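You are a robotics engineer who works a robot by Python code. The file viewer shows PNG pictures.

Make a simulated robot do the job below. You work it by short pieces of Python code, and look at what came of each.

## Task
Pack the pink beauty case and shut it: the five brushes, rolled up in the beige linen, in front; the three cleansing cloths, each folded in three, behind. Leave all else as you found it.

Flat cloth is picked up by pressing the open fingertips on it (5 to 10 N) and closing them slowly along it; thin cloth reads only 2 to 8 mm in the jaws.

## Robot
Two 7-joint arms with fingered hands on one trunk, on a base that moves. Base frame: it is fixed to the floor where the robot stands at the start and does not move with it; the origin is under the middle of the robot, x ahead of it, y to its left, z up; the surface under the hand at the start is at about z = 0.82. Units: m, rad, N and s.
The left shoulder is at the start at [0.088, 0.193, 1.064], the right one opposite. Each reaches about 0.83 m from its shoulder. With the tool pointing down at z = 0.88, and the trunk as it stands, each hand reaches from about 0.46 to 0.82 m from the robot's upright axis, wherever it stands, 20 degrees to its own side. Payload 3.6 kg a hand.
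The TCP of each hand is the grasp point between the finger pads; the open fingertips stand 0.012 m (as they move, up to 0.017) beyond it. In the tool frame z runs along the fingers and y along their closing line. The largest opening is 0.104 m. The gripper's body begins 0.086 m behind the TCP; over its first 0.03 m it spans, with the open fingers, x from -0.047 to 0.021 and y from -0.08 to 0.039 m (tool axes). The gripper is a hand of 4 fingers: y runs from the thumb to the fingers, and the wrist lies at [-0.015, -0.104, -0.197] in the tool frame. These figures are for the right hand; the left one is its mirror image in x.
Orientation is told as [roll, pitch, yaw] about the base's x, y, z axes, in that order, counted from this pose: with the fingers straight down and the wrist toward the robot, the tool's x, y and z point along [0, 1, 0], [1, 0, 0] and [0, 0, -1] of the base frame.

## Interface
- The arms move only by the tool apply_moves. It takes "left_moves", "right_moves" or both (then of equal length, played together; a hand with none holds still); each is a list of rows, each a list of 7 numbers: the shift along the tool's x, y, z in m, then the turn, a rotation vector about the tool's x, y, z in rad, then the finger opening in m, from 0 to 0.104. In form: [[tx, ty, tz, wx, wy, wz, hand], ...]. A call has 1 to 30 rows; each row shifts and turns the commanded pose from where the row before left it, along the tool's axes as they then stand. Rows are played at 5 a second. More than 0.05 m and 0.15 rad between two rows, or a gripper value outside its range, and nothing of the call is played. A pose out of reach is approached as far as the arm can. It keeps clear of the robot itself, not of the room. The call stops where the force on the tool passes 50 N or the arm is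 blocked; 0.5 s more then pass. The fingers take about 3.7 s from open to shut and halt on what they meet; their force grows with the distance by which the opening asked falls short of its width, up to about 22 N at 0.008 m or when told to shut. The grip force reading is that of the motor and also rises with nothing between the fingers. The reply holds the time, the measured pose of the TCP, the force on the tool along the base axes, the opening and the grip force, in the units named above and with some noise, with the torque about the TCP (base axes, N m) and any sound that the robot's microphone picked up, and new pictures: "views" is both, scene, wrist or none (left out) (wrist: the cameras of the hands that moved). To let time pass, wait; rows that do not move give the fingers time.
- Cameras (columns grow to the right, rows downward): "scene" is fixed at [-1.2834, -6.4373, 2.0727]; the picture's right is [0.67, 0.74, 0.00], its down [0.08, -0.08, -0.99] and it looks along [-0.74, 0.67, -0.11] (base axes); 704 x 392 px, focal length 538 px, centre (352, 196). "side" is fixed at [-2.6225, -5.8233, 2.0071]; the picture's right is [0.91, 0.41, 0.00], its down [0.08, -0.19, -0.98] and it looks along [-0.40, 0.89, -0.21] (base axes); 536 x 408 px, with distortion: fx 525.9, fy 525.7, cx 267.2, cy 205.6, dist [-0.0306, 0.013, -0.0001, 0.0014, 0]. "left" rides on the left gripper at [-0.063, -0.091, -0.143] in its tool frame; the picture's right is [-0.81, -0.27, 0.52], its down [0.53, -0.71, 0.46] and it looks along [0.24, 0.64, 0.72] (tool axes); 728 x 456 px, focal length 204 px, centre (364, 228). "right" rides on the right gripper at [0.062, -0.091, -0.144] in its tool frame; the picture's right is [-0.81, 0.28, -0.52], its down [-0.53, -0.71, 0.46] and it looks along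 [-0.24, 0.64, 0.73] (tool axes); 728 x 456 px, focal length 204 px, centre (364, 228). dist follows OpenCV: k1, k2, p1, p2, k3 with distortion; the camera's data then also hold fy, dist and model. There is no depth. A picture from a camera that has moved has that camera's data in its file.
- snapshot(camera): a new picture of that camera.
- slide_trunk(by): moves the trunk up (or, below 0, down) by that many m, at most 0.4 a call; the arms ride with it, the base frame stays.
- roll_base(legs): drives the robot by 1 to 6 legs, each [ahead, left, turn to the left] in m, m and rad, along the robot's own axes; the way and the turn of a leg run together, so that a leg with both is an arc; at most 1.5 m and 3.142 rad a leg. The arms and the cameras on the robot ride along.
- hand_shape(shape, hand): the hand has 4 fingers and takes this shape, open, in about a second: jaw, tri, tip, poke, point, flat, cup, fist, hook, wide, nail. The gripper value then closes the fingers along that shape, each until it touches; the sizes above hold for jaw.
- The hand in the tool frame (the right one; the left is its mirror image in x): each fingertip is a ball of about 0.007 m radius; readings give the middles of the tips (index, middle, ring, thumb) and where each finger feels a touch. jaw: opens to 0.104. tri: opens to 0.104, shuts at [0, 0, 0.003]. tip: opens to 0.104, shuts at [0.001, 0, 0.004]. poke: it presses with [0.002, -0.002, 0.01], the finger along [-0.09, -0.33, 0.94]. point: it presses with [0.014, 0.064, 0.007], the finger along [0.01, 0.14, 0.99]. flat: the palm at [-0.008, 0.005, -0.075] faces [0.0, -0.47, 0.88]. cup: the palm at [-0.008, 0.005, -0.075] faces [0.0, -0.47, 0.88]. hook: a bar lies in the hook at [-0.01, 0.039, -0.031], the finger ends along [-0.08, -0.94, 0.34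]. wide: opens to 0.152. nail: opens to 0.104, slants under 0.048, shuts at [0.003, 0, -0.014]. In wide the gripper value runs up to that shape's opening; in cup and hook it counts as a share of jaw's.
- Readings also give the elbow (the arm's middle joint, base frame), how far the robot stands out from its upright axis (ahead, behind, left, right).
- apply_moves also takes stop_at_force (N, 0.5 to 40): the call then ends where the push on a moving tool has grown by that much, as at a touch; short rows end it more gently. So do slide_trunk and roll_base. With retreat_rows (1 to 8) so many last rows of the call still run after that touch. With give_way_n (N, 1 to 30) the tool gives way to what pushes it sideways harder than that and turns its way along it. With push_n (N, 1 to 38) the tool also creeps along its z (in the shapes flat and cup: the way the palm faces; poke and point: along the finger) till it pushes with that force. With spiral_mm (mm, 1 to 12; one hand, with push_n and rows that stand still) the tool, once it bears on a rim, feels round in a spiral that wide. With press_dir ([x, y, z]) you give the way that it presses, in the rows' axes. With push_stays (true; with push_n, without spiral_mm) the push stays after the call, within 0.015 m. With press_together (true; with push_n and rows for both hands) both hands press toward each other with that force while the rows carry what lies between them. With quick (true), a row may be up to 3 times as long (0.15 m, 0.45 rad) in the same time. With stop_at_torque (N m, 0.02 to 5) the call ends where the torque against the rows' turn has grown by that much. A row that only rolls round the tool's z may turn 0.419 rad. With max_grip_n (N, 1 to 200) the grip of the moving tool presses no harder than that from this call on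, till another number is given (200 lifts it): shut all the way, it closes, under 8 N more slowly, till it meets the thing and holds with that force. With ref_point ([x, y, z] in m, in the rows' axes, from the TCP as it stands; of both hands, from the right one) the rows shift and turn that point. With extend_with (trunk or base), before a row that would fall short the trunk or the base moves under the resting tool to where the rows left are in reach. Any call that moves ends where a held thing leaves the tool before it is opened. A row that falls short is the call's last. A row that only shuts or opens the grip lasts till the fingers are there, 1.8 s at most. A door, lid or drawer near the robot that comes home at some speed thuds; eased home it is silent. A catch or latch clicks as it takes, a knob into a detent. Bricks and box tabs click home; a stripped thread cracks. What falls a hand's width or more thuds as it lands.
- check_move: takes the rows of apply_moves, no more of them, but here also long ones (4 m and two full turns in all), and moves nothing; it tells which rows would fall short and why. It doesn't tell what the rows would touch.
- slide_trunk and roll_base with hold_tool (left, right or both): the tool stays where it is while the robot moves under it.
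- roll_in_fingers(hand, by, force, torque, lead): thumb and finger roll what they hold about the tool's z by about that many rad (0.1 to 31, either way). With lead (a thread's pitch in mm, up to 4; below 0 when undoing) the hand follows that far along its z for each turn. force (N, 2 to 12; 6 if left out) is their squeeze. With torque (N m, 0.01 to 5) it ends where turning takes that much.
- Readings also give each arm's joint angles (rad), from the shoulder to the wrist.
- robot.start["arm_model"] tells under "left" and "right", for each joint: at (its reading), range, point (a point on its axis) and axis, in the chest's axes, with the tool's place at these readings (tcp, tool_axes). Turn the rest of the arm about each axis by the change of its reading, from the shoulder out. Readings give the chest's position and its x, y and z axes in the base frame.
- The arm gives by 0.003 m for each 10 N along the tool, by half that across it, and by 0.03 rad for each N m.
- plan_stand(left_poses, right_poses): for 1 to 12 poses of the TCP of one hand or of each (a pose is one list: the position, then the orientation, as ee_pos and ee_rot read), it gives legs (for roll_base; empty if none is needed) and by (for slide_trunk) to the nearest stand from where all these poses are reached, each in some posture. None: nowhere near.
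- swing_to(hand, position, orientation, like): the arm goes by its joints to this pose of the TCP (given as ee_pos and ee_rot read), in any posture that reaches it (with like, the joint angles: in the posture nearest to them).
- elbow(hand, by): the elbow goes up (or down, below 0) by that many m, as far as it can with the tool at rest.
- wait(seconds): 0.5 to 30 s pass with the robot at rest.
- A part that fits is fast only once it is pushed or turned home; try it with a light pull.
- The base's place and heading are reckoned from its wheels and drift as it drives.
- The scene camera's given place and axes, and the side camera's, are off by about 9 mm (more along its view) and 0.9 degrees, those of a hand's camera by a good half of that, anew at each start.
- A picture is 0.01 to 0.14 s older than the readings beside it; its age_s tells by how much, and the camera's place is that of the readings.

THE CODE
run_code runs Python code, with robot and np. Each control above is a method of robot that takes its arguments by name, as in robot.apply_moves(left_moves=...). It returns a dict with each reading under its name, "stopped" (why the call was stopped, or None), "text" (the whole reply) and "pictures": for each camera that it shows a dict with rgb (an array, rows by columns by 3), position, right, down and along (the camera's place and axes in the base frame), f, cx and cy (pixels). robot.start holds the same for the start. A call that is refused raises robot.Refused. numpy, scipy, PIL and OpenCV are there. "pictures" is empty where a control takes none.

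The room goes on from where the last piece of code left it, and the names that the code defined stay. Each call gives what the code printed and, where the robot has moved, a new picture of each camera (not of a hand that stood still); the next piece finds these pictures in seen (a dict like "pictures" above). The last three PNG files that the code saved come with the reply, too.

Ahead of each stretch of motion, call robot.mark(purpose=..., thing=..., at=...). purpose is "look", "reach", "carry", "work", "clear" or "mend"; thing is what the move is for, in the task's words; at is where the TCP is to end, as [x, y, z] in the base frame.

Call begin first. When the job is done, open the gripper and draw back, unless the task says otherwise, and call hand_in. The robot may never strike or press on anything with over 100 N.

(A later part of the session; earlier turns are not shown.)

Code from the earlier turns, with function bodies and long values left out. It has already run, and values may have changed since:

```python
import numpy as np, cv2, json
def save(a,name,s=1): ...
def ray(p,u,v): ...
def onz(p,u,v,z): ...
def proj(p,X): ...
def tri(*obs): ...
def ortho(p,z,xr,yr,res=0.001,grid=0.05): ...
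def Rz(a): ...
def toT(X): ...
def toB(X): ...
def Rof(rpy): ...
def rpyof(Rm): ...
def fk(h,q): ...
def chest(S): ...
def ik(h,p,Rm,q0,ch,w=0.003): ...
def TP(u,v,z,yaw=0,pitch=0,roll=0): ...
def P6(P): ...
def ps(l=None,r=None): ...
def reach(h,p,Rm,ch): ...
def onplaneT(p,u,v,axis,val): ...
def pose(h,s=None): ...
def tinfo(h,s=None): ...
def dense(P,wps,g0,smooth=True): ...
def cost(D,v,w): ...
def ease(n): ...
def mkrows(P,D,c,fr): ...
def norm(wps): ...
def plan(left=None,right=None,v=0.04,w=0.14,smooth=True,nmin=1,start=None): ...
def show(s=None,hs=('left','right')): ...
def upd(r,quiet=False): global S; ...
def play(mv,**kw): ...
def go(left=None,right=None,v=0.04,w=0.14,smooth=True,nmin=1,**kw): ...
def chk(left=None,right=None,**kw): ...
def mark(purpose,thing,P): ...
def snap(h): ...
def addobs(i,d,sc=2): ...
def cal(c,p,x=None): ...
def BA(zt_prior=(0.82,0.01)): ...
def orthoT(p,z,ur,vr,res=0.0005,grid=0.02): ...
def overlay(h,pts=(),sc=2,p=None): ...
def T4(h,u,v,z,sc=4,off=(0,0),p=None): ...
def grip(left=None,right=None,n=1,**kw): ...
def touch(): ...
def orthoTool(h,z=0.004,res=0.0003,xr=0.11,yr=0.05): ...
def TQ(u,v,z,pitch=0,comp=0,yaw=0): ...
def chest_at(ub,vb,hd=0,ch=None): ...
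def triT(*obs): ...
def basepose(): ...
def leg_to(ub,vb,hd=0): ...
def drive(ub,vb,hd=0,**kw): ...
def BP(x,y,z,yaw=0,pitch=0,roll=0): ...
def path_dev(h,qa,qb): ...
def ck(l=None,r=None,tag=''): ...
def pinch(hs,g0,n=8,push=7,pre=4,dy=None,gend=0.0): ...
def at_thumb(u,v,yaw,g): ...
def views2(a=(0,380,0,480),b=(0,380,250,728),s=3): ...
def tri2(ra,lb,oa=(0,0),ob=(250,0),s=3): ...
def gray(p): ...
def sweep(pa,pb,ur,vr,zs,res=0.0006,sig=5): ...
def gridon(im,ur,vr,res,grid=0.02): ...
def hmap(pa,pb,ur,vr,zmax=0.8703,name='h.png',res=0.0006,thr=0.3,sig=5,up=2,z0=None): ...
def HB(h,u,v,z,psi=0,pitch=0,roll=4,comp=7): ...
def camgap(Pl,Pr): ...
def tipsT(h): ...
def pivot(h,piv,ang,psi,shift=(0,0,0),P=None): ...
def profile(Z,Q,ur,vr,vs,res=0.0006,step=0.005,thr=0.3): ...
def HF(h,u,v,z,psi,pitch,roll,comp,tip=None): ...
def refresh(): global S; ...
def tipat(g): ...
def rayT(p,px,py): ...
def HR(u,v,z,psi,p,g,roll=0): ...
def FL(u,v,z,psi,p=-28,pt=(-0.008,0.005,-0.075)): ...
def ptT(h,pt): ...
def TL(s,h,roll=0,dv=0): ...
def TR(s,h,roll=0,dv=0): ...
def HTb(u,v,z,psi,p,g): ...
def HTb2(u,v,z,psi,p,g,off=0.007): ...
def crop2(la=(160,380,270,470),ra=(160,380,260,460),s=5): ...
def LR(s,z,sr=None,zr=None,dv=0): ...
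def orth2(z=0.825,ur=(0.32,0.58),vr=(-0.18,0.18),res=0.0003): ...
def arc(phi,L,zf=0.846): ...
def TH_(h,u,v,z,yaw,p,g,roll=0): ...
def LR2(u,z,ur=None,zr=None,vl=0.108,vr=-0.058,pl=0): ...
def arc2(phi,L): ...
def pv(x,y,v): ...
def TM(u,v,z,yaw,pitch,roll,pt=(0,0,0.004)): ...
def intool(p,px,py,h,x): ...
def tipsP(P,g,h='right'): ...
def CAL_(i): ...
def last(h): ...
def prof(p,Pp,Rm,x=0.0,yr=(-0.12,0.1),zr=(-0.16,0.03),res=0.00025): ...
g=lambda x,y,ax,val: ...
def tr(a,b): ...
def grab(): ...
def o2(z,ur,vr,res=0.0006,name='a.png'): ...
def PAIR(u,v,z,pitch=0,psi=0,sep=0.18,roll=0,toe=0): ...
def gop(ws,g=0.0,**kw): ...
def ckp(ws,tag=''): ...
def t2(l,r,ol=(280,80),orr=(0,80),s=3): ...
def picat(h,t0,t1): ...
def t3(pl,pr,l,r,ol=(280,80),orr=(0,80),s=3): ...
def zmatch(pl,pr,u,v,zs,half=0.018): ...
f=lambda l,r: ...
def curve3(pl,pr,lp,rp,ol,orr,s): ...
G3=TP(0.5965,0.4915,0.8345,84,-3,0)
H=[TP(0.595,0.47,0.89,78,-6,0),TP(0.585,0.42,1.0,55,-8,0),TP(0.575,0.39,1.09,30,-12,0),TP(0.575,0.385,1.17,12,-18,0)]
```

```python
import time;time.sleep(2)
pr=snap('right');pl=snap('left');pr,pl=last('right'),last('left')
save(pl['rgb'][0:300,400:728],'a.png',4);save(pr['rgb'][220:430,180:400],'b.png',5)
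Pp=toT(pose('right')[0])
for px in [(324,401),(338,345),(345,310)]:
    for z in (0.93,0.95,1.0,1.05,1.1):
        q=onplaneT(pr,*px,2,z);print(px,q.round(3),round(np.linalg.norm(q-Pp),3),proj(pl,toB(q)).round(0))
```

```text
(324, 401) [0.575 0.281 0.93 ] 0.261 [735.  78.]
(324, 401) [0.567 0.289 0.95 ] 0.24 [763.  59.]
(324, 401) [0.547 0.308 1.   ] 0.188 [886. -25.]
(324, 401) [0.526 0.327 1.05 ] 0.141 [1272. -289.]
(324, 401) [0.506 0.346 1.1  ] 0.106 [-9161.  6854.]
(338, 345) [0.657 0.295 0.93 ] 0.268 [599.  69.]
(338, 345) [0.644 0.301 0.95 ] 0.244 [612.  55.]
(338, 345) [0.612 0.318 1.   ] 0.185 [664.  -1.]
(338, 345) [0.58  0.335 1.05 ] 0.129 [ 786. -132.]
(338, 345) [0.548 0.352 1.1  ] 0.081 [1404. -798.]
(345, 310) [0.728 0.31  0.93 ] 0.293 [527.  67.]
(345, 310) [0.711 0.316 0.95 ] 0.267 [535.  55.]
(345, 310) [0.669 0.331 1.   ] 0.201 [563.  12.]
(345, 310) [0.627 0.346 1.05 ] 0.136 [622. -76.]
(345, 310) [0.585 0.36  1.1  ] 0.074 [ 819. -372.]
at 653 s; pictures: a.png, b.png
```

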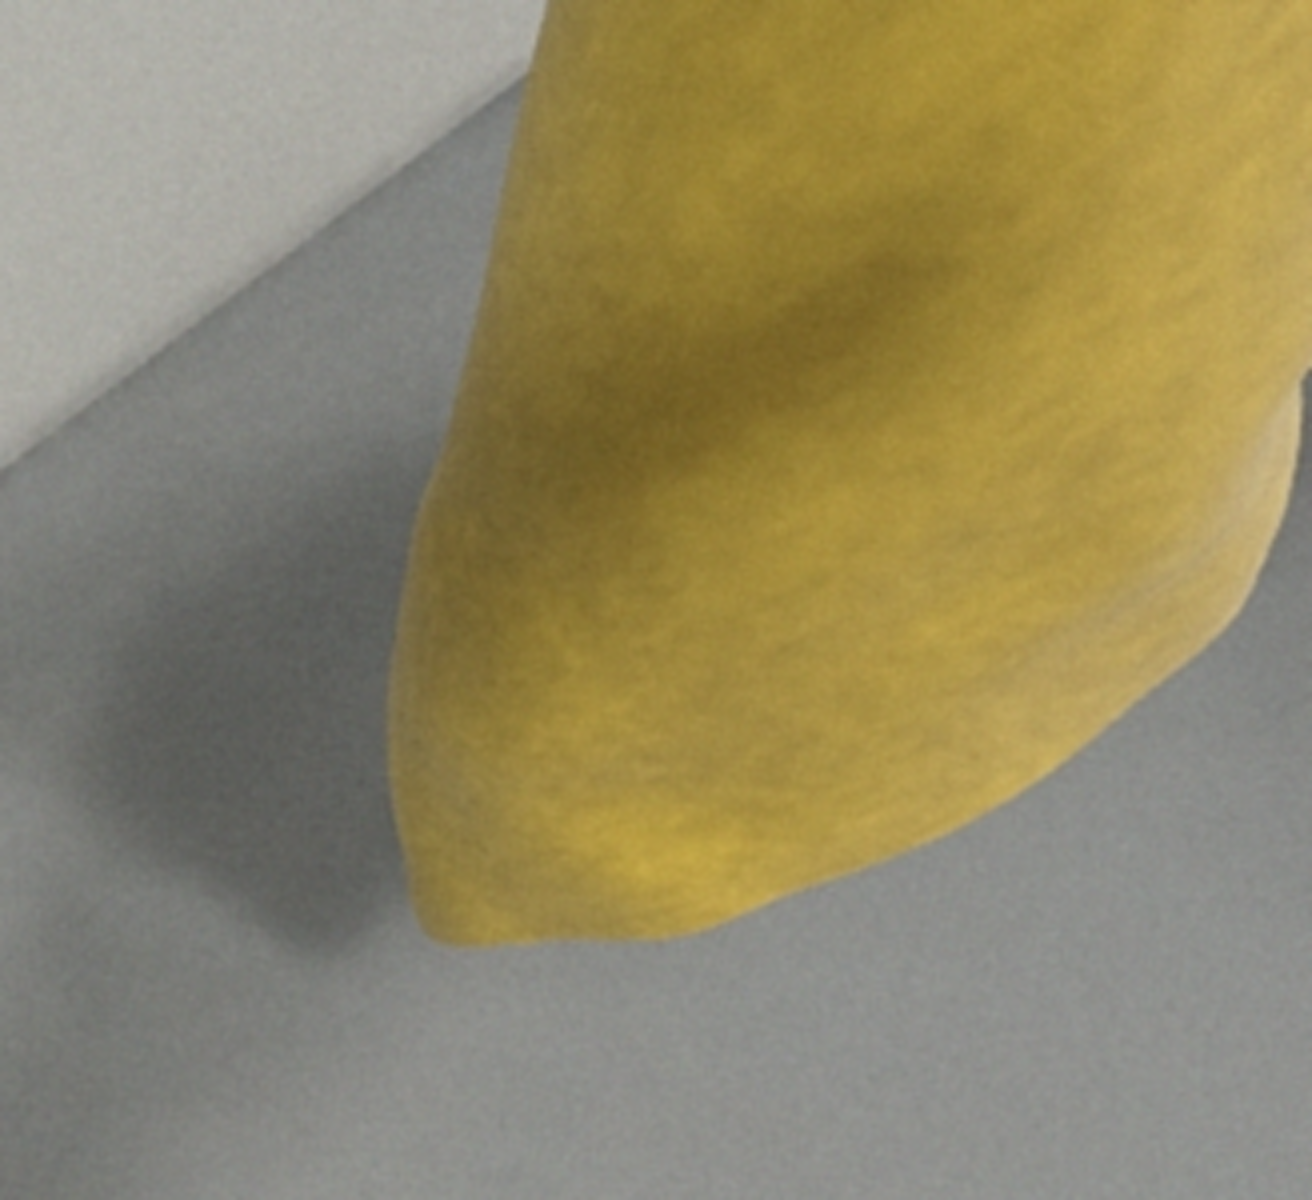

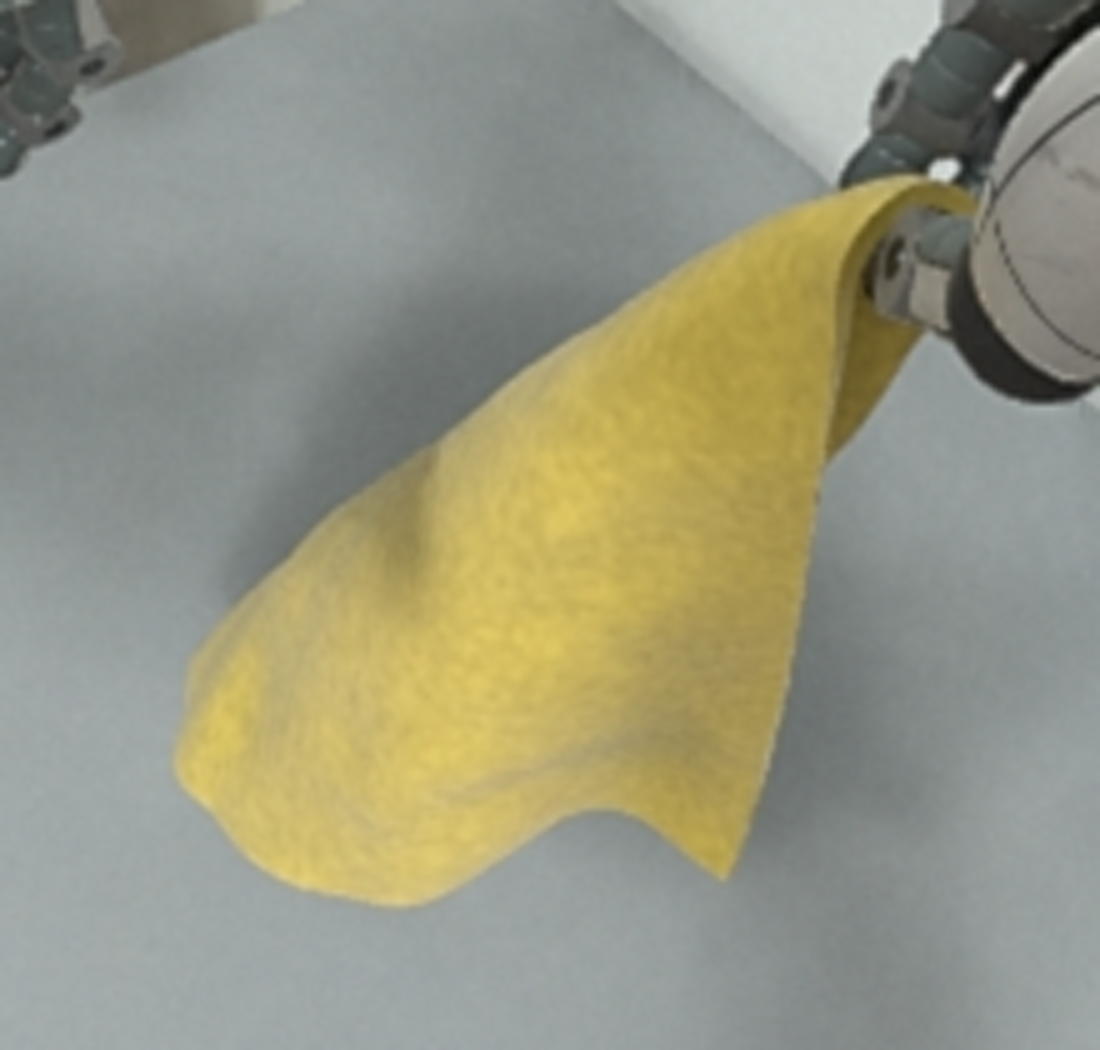

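```python
print('tip',t3(pl,pr,(440,940),(176,765),(400,0),(180,220),1) if False else '')
def t4(l,r):
    X,e=tri((pl,l[0]/4+400,l[1]/4),(pr,r[0]/5+180,r[1]/5+220));return toT(X).round(4).tolist(),round(e[0],4)
print('tip',t4((435,938),(177,768)),'low2',t4((1230,625),(410,905)),'dent',t4((600,440),(415,540)),t4((680,935),(280,880)))
Hs=[TP(0.50,0.28,1.17,-10,-12,0),TP(0.46,0.235,1.15,-20,-8,0),TP(0.49,0.27,1.10,-15,-6,0),TP(0.56,0.345,1.0,15,-5,0),TP(0.62,0.41,0.91,55,-3,0),TP(0.665,0.46,0.85,78,0,0),TP(0.68,0.475,0.837,80,0,0)]
ck(r=Hs)
```

```text
tip 
tip ([0.5705, 0.4369, 0.8435], 0.0165) low2 ([0.5283, 0.3636, 0.9538], 0.0002) dent ([0.5716, 0.4198, 1.0097], 0.0058) ([0.5588, 0.3835, 0.8155], 0.0041)
 | right hand would fall short: row 21 (row 21: the arm is stretched; short by 0.013 m and 0.017 rad; the last pose is in reach with the trunk moved by -0.05 m; with extend_with the robot looks for a place from which the rows are in reach)
at 653 s; pictures: scene, side
```

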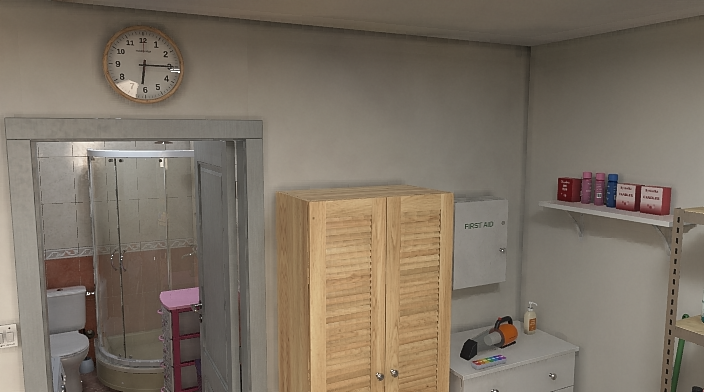

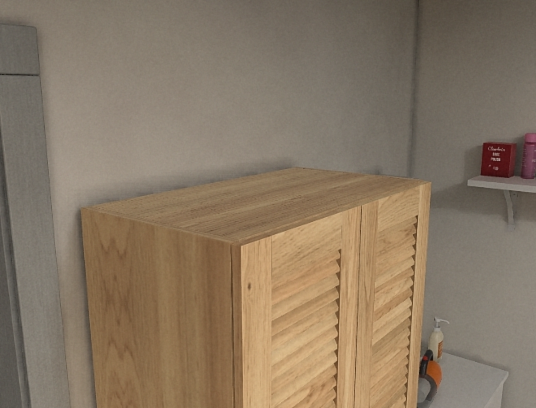

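```python
H0=[TP(0.49,0.28,1.18,0,-10,0),TP(0.425,0.185,1.17,-15,-4,0)]
H1=[TP(0.445,0.21,1.135,-15,-4,0),TP(0.49,0.26,1.08,-8,-4,0),TP(0.56,0.34,0.99,15,-5,0),TP(0.62,0.41,0.91,48,-5,0),TP(0.66,0.457,0.86,68,-5,0),TP(0.68,0.48,0.842,72,-5,0)]
ck(r=H0);ck(r=H0+H1)
print([round(camgap(pose('left'),x),3) for x in H0+H1])
```

```text
| every row is in reach
 | every row is in reach
[np.float64(0.271), np.float64(0.334), np.float64(0.289), np.float64(0.219), np.float64(0.15), np.float64(0.17), np.float64(0.21), np.float64(0.224)]
at 653 s; pictures: scene, side
```

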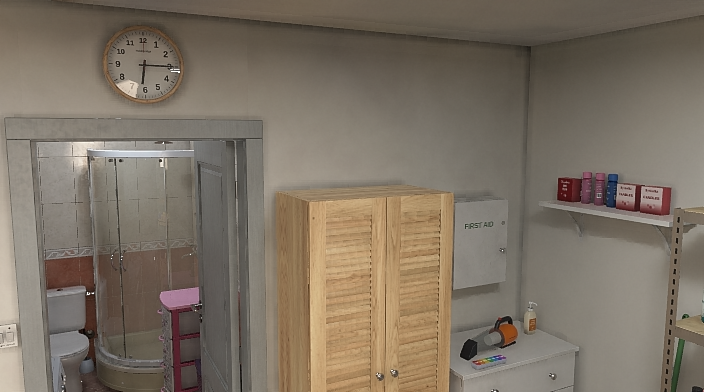

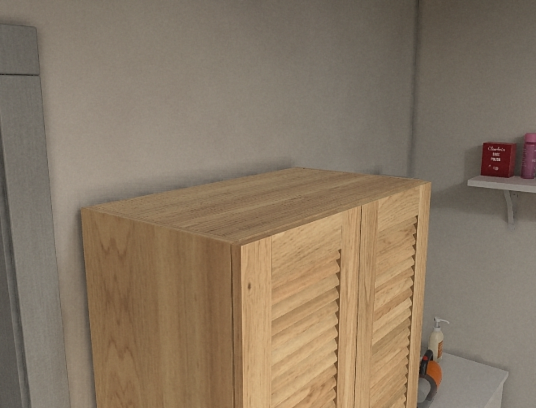

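```python
mark('work','yellow cleansing cloth',H1[-1])
r=go(right=[(x,0) for x in H0],v=0.03,w=0.1,views='wrist')
p0=last('right')
r=go(right=[(x,0) for x in H1[:3]],v=0.02,w=0.1,views='wrist')
show(hs=('right',))
snap('left');save(last('left')['rgb'][0:330,380:728],'a.png',3);save(last('right')['rgb'][150:456,50:500],'b.png',3);save(p0['rgb'][150:456,50:500],'c.png',2)
```

```text
right joints allow a turn about the tool's z of: [0.349, -2.269] | stops so far: 1
   right joints allow a turn about the tool's z of: [2.618, -3.142] | stops so far: 1
right uvz,yaw,pitch,roll [0.5607, 0.3393, 0.99, 15.3, -5.3, -0.2] w 0.0066 gf 21.7 F [0.0, 0.0, 0.2] q [2.18, 0.895, -1.407, 1.967, 1.136, -1.234, 0.85]
at 660 s; pictures: scene, right, side, a.png, b.png, c.png
```

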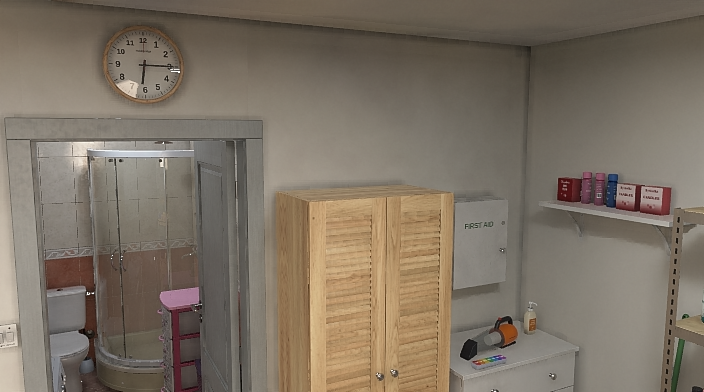

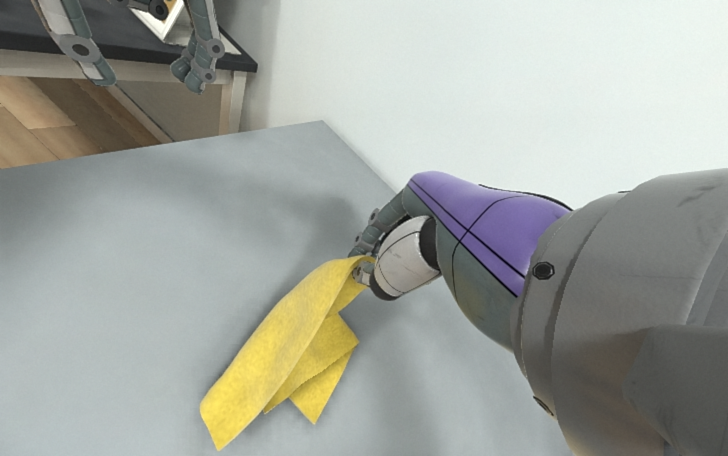

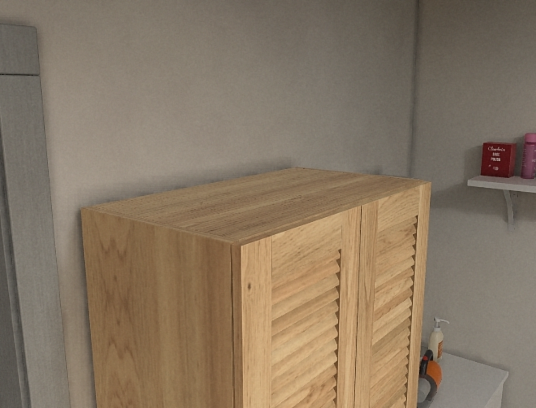

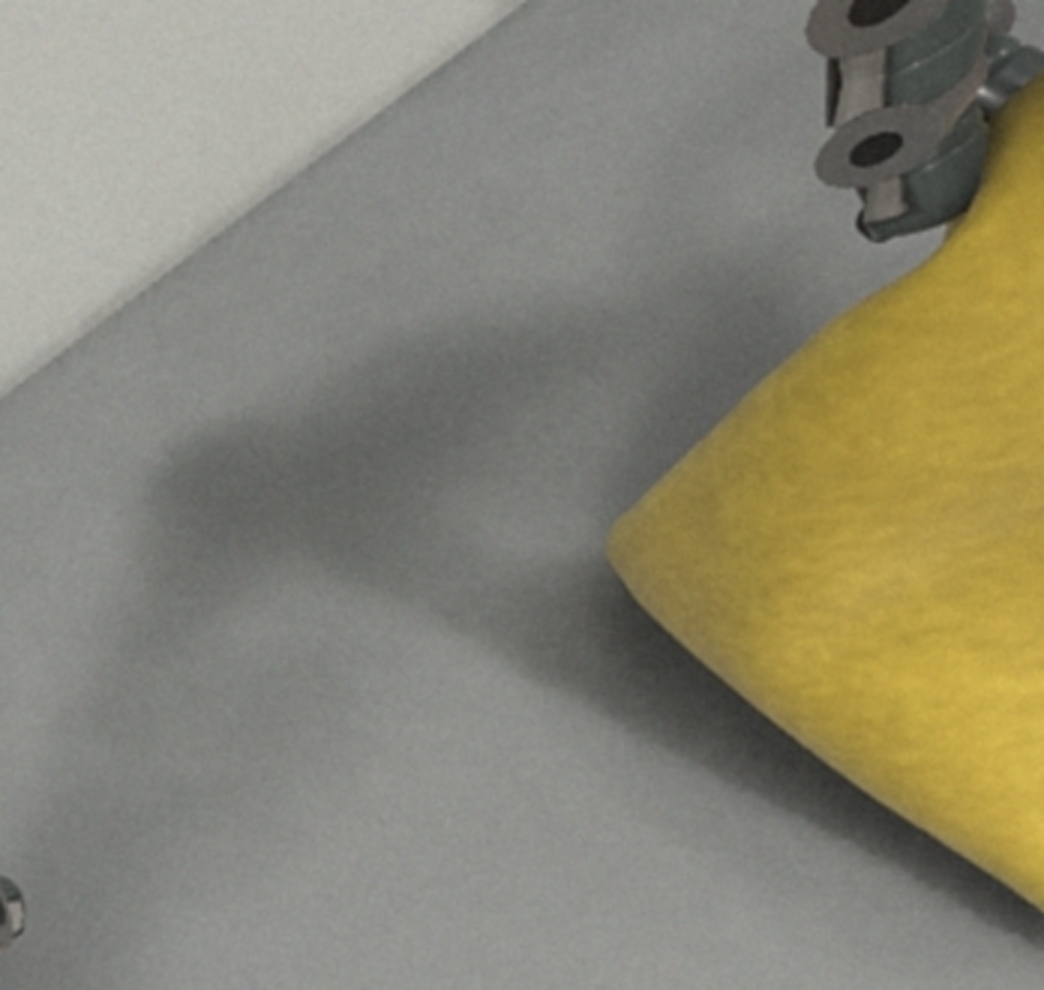

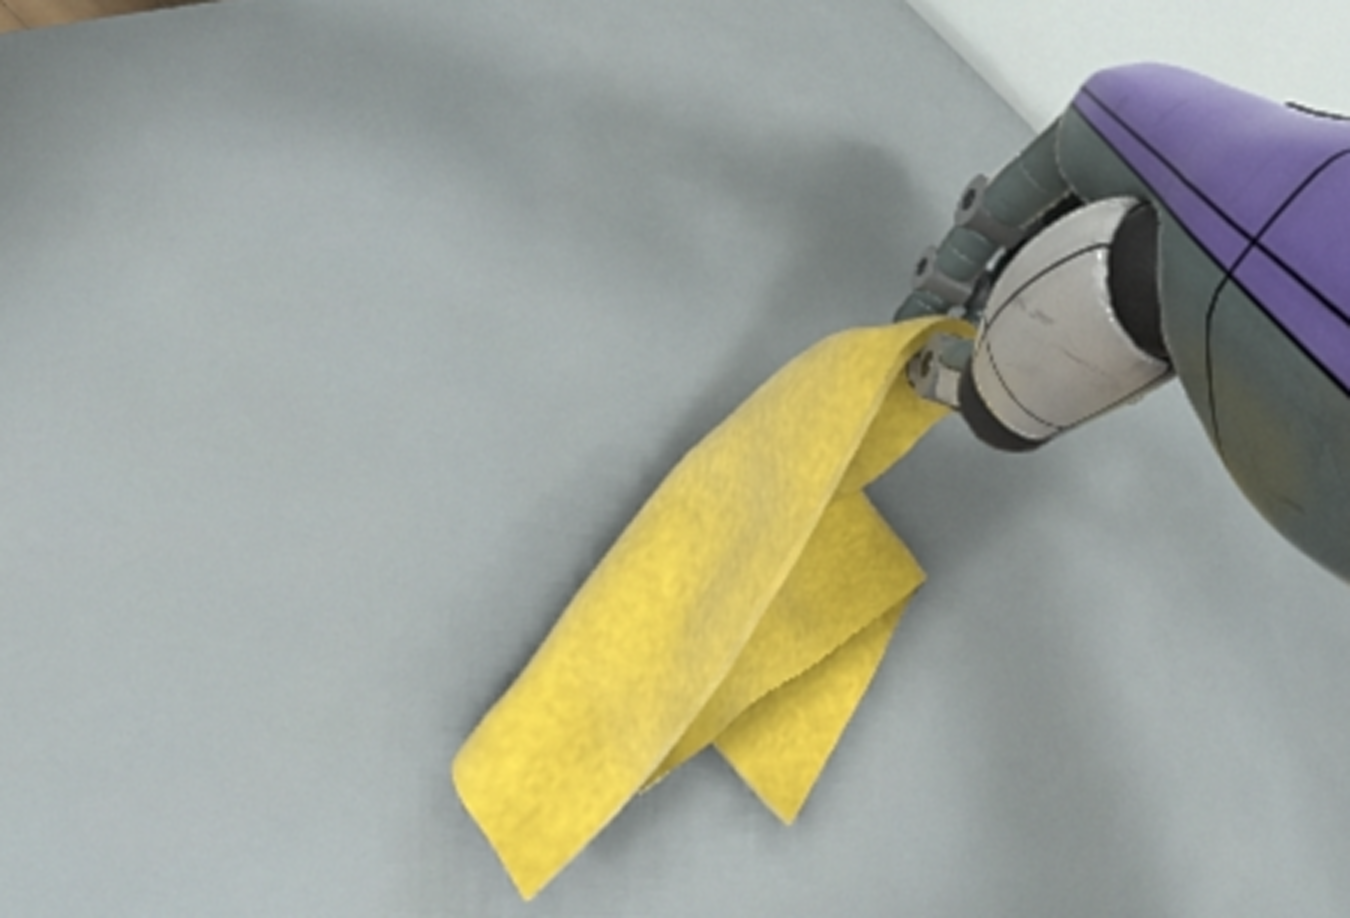

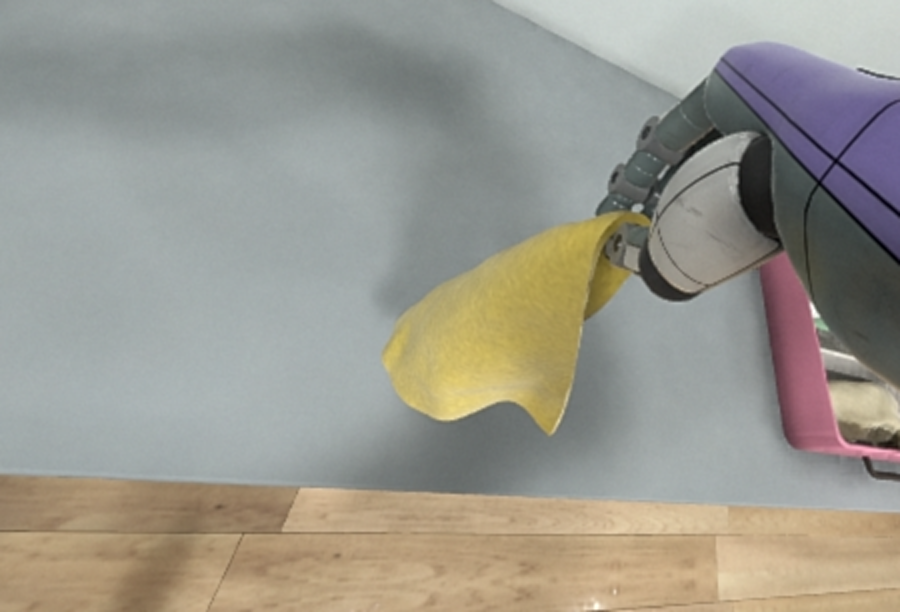

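```python
pl,pr=last('left'),last('right');Pp=toT(pose('right')[0])
for n,px in dict(C2=(528,902),fold=(453,770),C1=(640,792),C3=(790,825),f1=(926,577)).items():
    print(n,[(onplaneT(pr,px[0]/3+50,px[1]/3+150,2,z).round(3).tolist(),round(np.linalg.norm(onplaneT(pr,px[0]/3+50,px[1]/3+150,2,z)-Pp),3)) for z in (0.825,0.845,0.865)])
X,e=tri((pl,607/3+380,545/3),(pr,690/3+50,452/3+150));print(toT(X),e)
save(orthoT(pr,0.835,(0.36,0.68),(0.12,0.46),0.0004),'a.png',1)
save(pr['rgb'][330:456,180:340],'b.png',7)
```

```text
C2 [([0.427, 0.31, 0.825], np.float64(0.214)), ([0.428, 0.314, 0.845], np.float64(0.198)), ([0.429, 0.318, 0.865], np.float64(0.183))]
fold [([0.437, 0.355, 0.825], np.float64(0.206)), ([0.438, 0.355, 0.845], np.float64(0.191)), ([0.438, 0.356, 0.865], np.float64(0.176))]
C1 [([0.461, 0.3, 0.825], np.float64(0.197)), ([0.46, 0.305, 0.845], np.float64(0.18)), ([0.459, 0.309, 0.865], np.float64(0.164))]
C3 [([0.48, 0.245, 0.825], np.float64(0.206)), ([0.478, 0.253, 0.845], np.float64(0.188)), ([0.475, 0.261, 0.865], np.float64(0.17))]
f1 [([0.586, 0.239, 0.825], np.float64(0.195)), ([0.576, 0.248, 0.845], np.float64(0.172)), ([0.567, 0.256, 0.865], np.float64(0.15))]
[0.55728888 0.37136167 0.88624837] [0.02279515573967462, 0.02279515573967489]
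at 660 s; pictures: a.png, b.png
```

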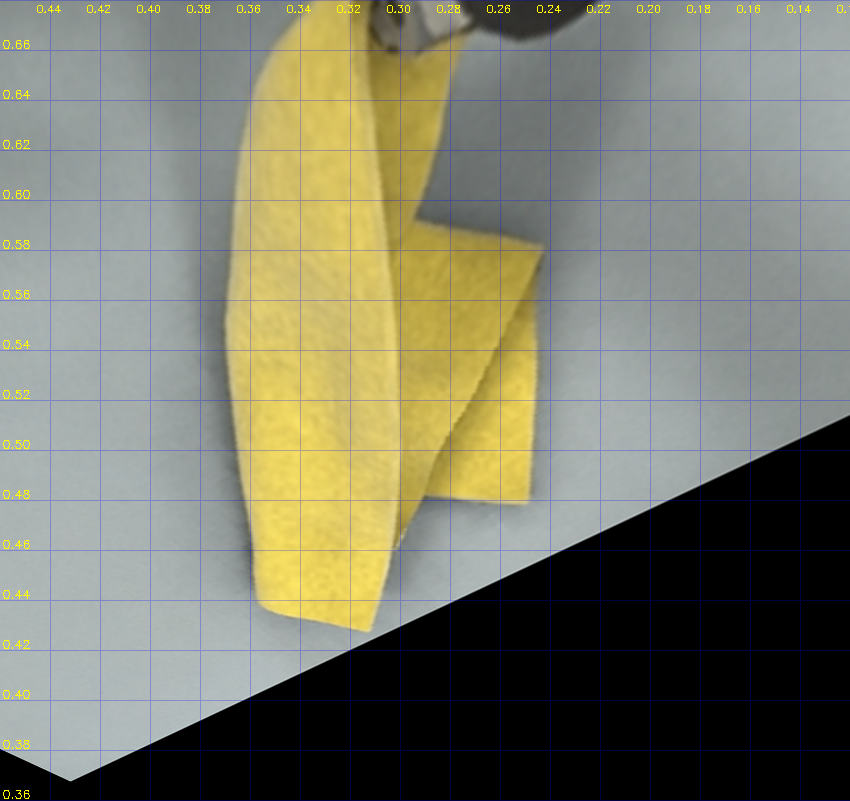

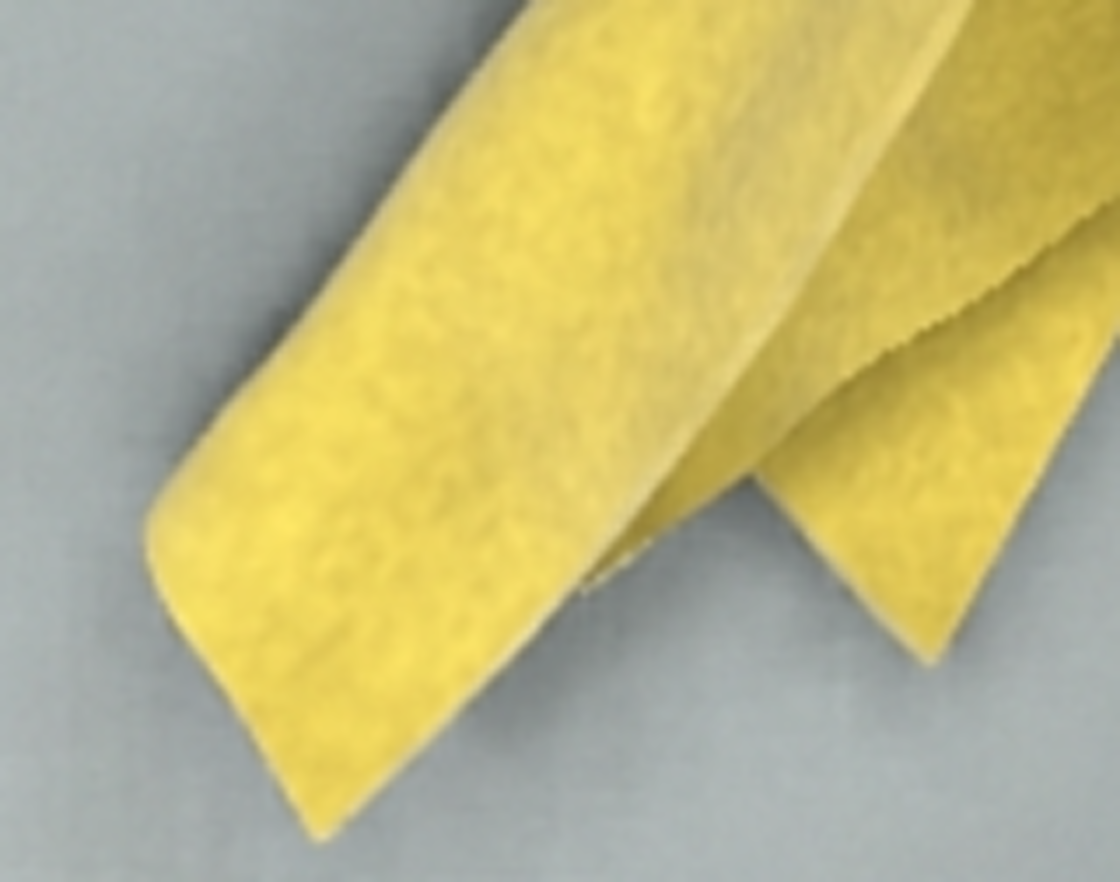

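```python
R1=TP(0.555,0.27,0.965,20,-5,0);R2=TP(0.545,0.20,0.925,25,-5,0)
mark('reach','yellow cleansing cloth',TP(0.44,0.32,0.835))
r=go(right=[(R1,0),(R2,0)],v=0.022)
r=drive(-0.055,0.28,0,hold_tool='right')
show();print(round(camgap(pose('left'),pose('right')),3))
snap('left');snap('right')
o2(0.835,(0.36,0.66),(0.12,0.44),0.0004,'c.png')
crop2(la=(150,456,330,728),ra=(100,406,0,400),s=3)
```

```text
right joints allow a turn about the tool's z of: [2.793, -2.967] | stops so far: 1
   stops so far: 1
base [-0.0566  0.2773 -0.4845]
left uvz,yaw,pitch,roll [0.5138, 0.388, 0.9849, -0.3, 0.1, 0.2] w 0.0437 gf 0.0 F [-0.6, 0.0, 0.1] q [1.981, 0.665, -1.133, 1.89, 0.965, -1.653, 1.059]
right uvz,yaw,pitch,roll [0.5443, 0.2029, 0.9252, 24.7, -4.7, 0.2] w 0.0066 gf 22.6 F [0.3, 0.4, 0.3] q [2.063, 0.721, -1.463, 1.785, 1.073, -1.063, 0.731]
0.128
at 668 s; pictures: scene, right, left, side, c.png, a.png, b.png
```

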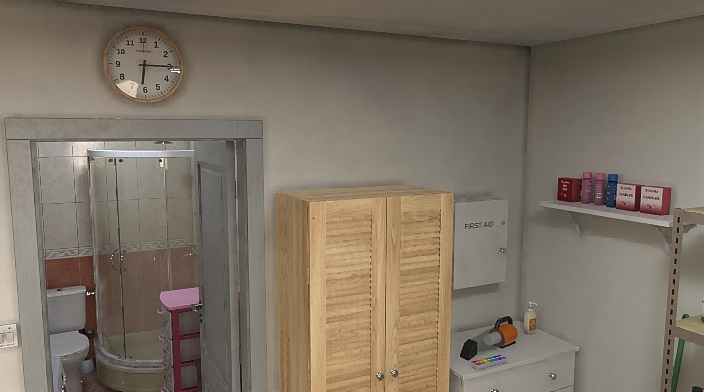

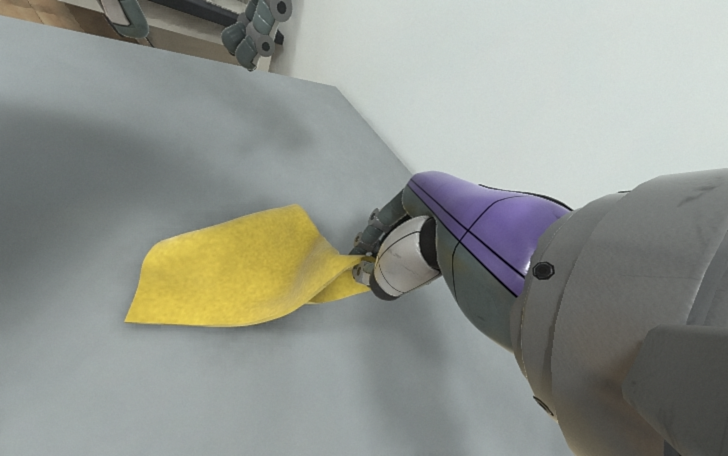

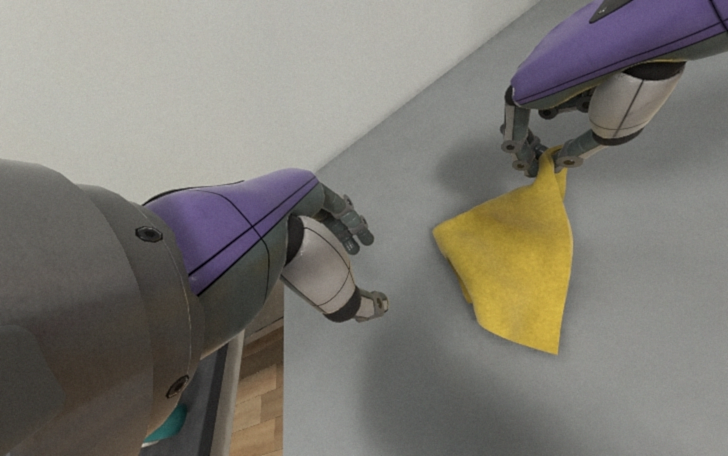

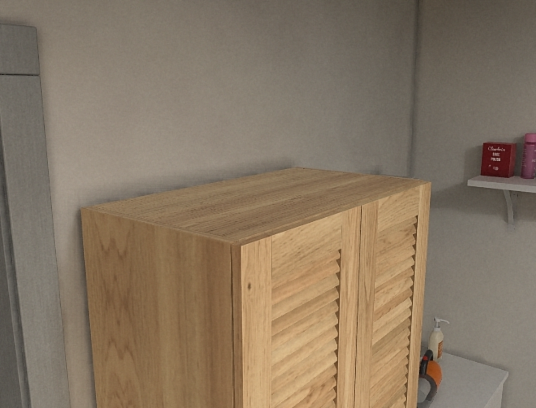

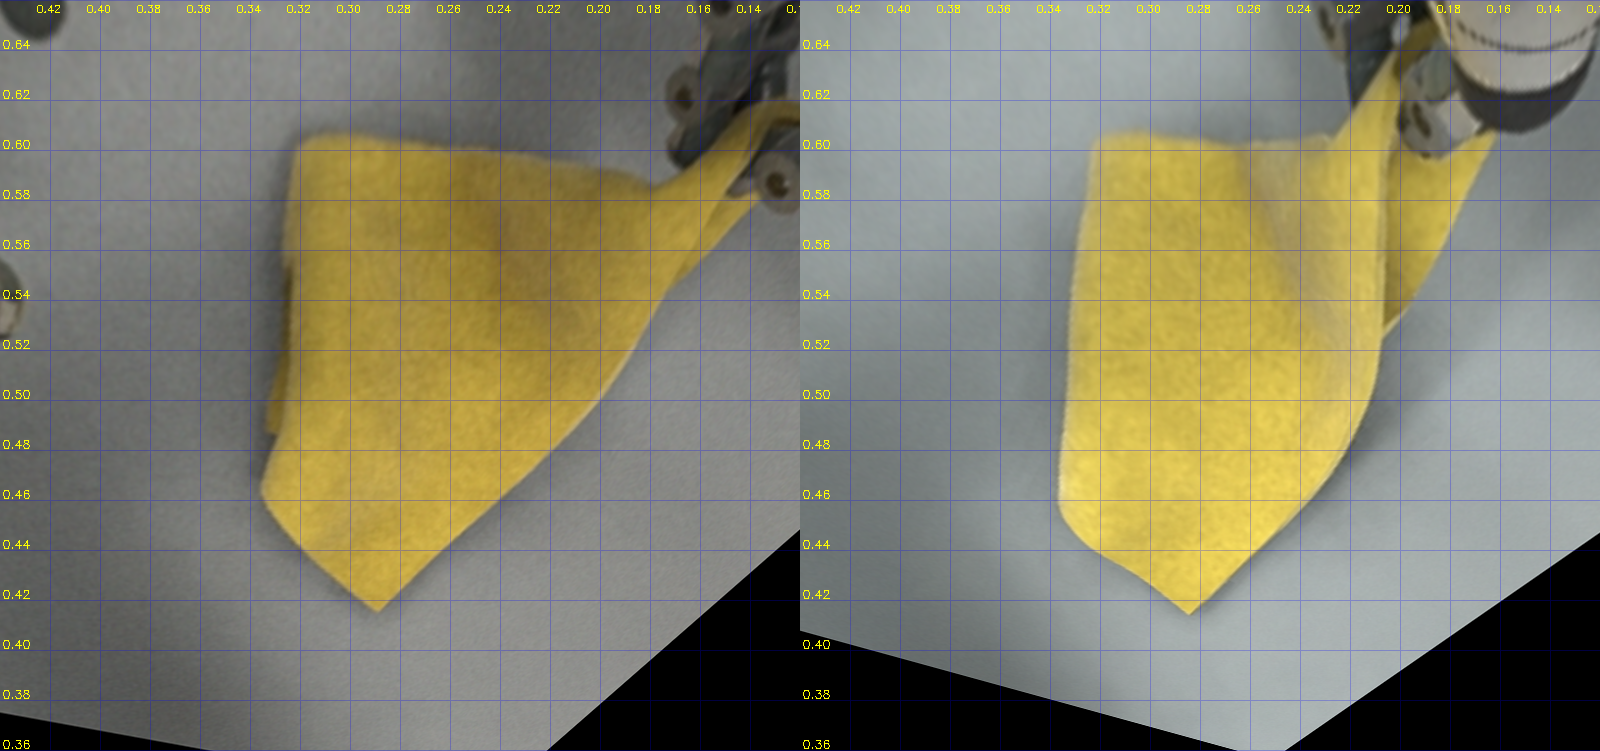

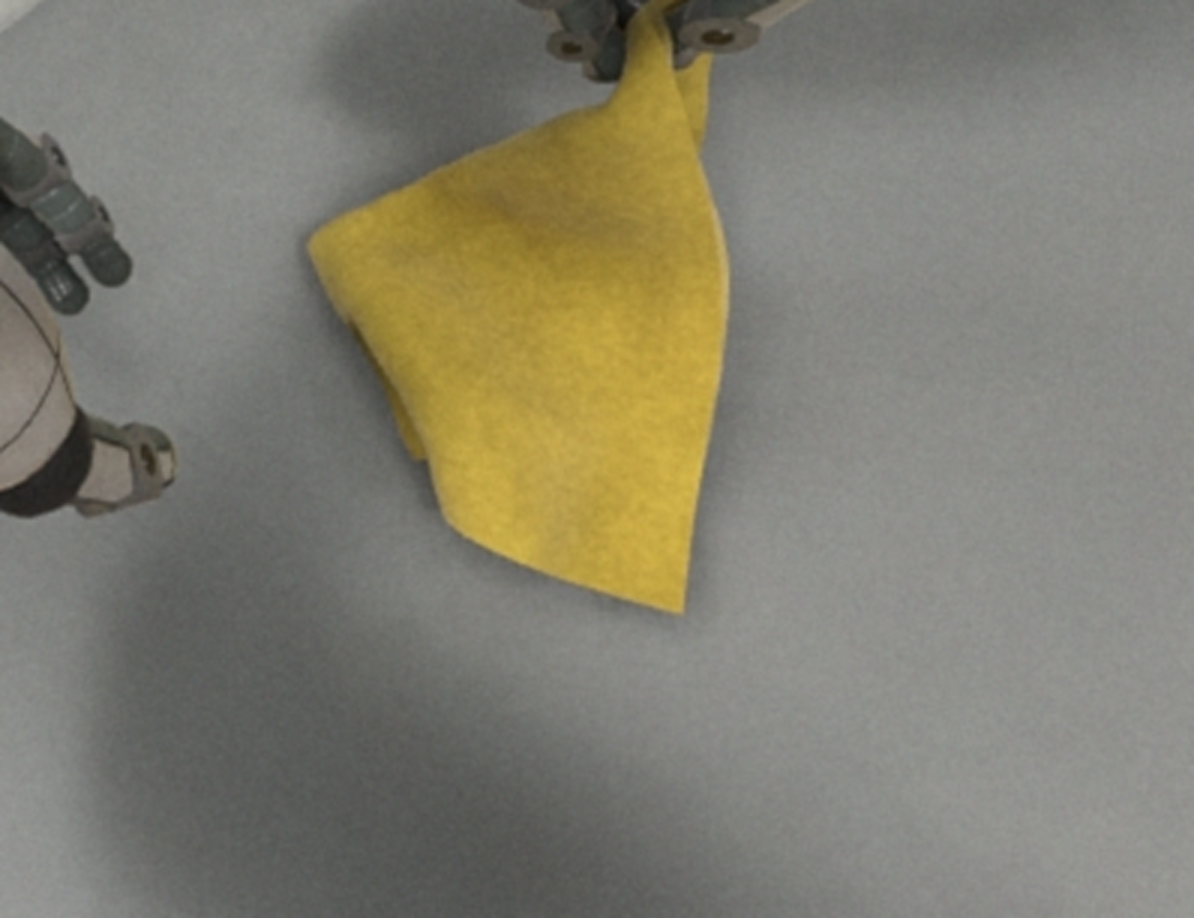

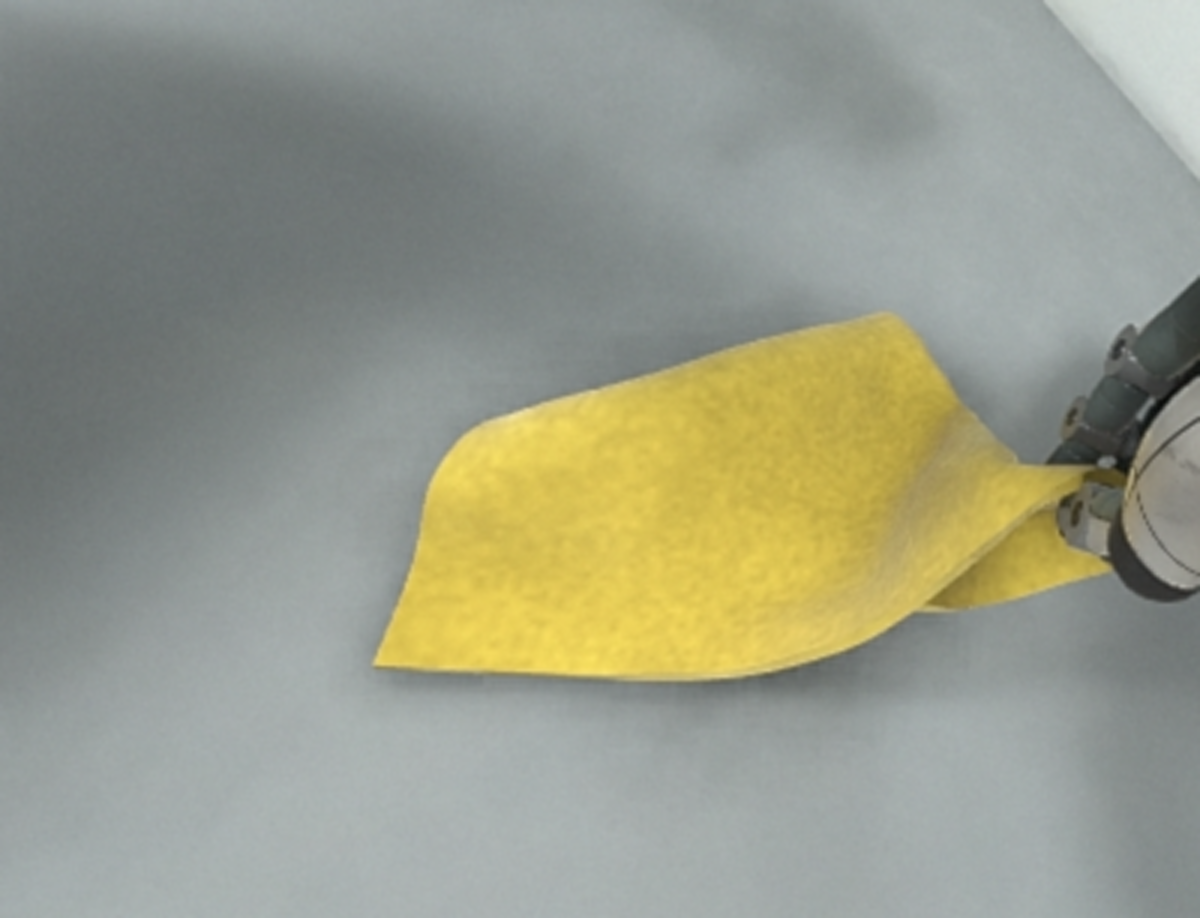

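```python
Ls=[TP(0.47,0.35,0.92,-1,-1,0),TP(0.448,0.297,0.87,-2,-1.2,0),TP(0.446,0.288,0.839,-2,-1.2,0)]
ck(l=Ls);print([round(camgap(x,pose('right')),3) for x in Ls])
r=go(left=[(Ls[0],0.04),(Ls[1],0.034),(Ls[2],0.034)],v=0.022,views='wrist')
show();touch();print(tipsT('left'))
snap('right');crop2(la=(170,420,270,520),ra=(120,400,0,280),s=4)
```

```text
| every row is in reach
[np.float64(0.088), np.float64(0.092), np.float64(0.112)]
   left joints allow a turn about the tool's z of: [3.142, -1.047] | stops so far: 1
left uvz,yaw,pitch,roll [0.4458, 0.2877, 0.839, -1.7, -1.2, 0.2] w 0.0343 gf 0.1 F [-0.6, 0.6, 0.7] q [1.721, 0.475, -1.374, 2.046, 0.578, -1.648, 1.398]
right uvz,yaw,pitch,roll [0.5442, 0.2025, 0.9252, 24.7, -4.8, 0.2] w 0.0066 gf 22.0 F [0.3, 0.1, 0.1] q [2.063, 0.721, -1.463, 1.785, 1.075, -1.063, 0.731]
left touch None tips [[-0.0081, 0.0236, 0.0033], [0.0088, 0.0234, 0.004], [0.0247, -0.0064, -0.0562], [0.0008, -0.0251, 0.0023]]
right touch None tips [[0.0075, 0.0078, 0.0033], [-0.0094, 0.0079, 0.0023], [-0.0244, -0.0039, -0.0646], [-0.0013, -0.003, -0.0005]]
[[0.4692 0.2789 0.8362]
 [0.4695 0.2958 0.8355]
 [0.4389 0.3124 0.8951]
 [0.4207 0.2892 0.8362]]
at 670 s; pictures: scene, left, side, a.png, b.png
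```

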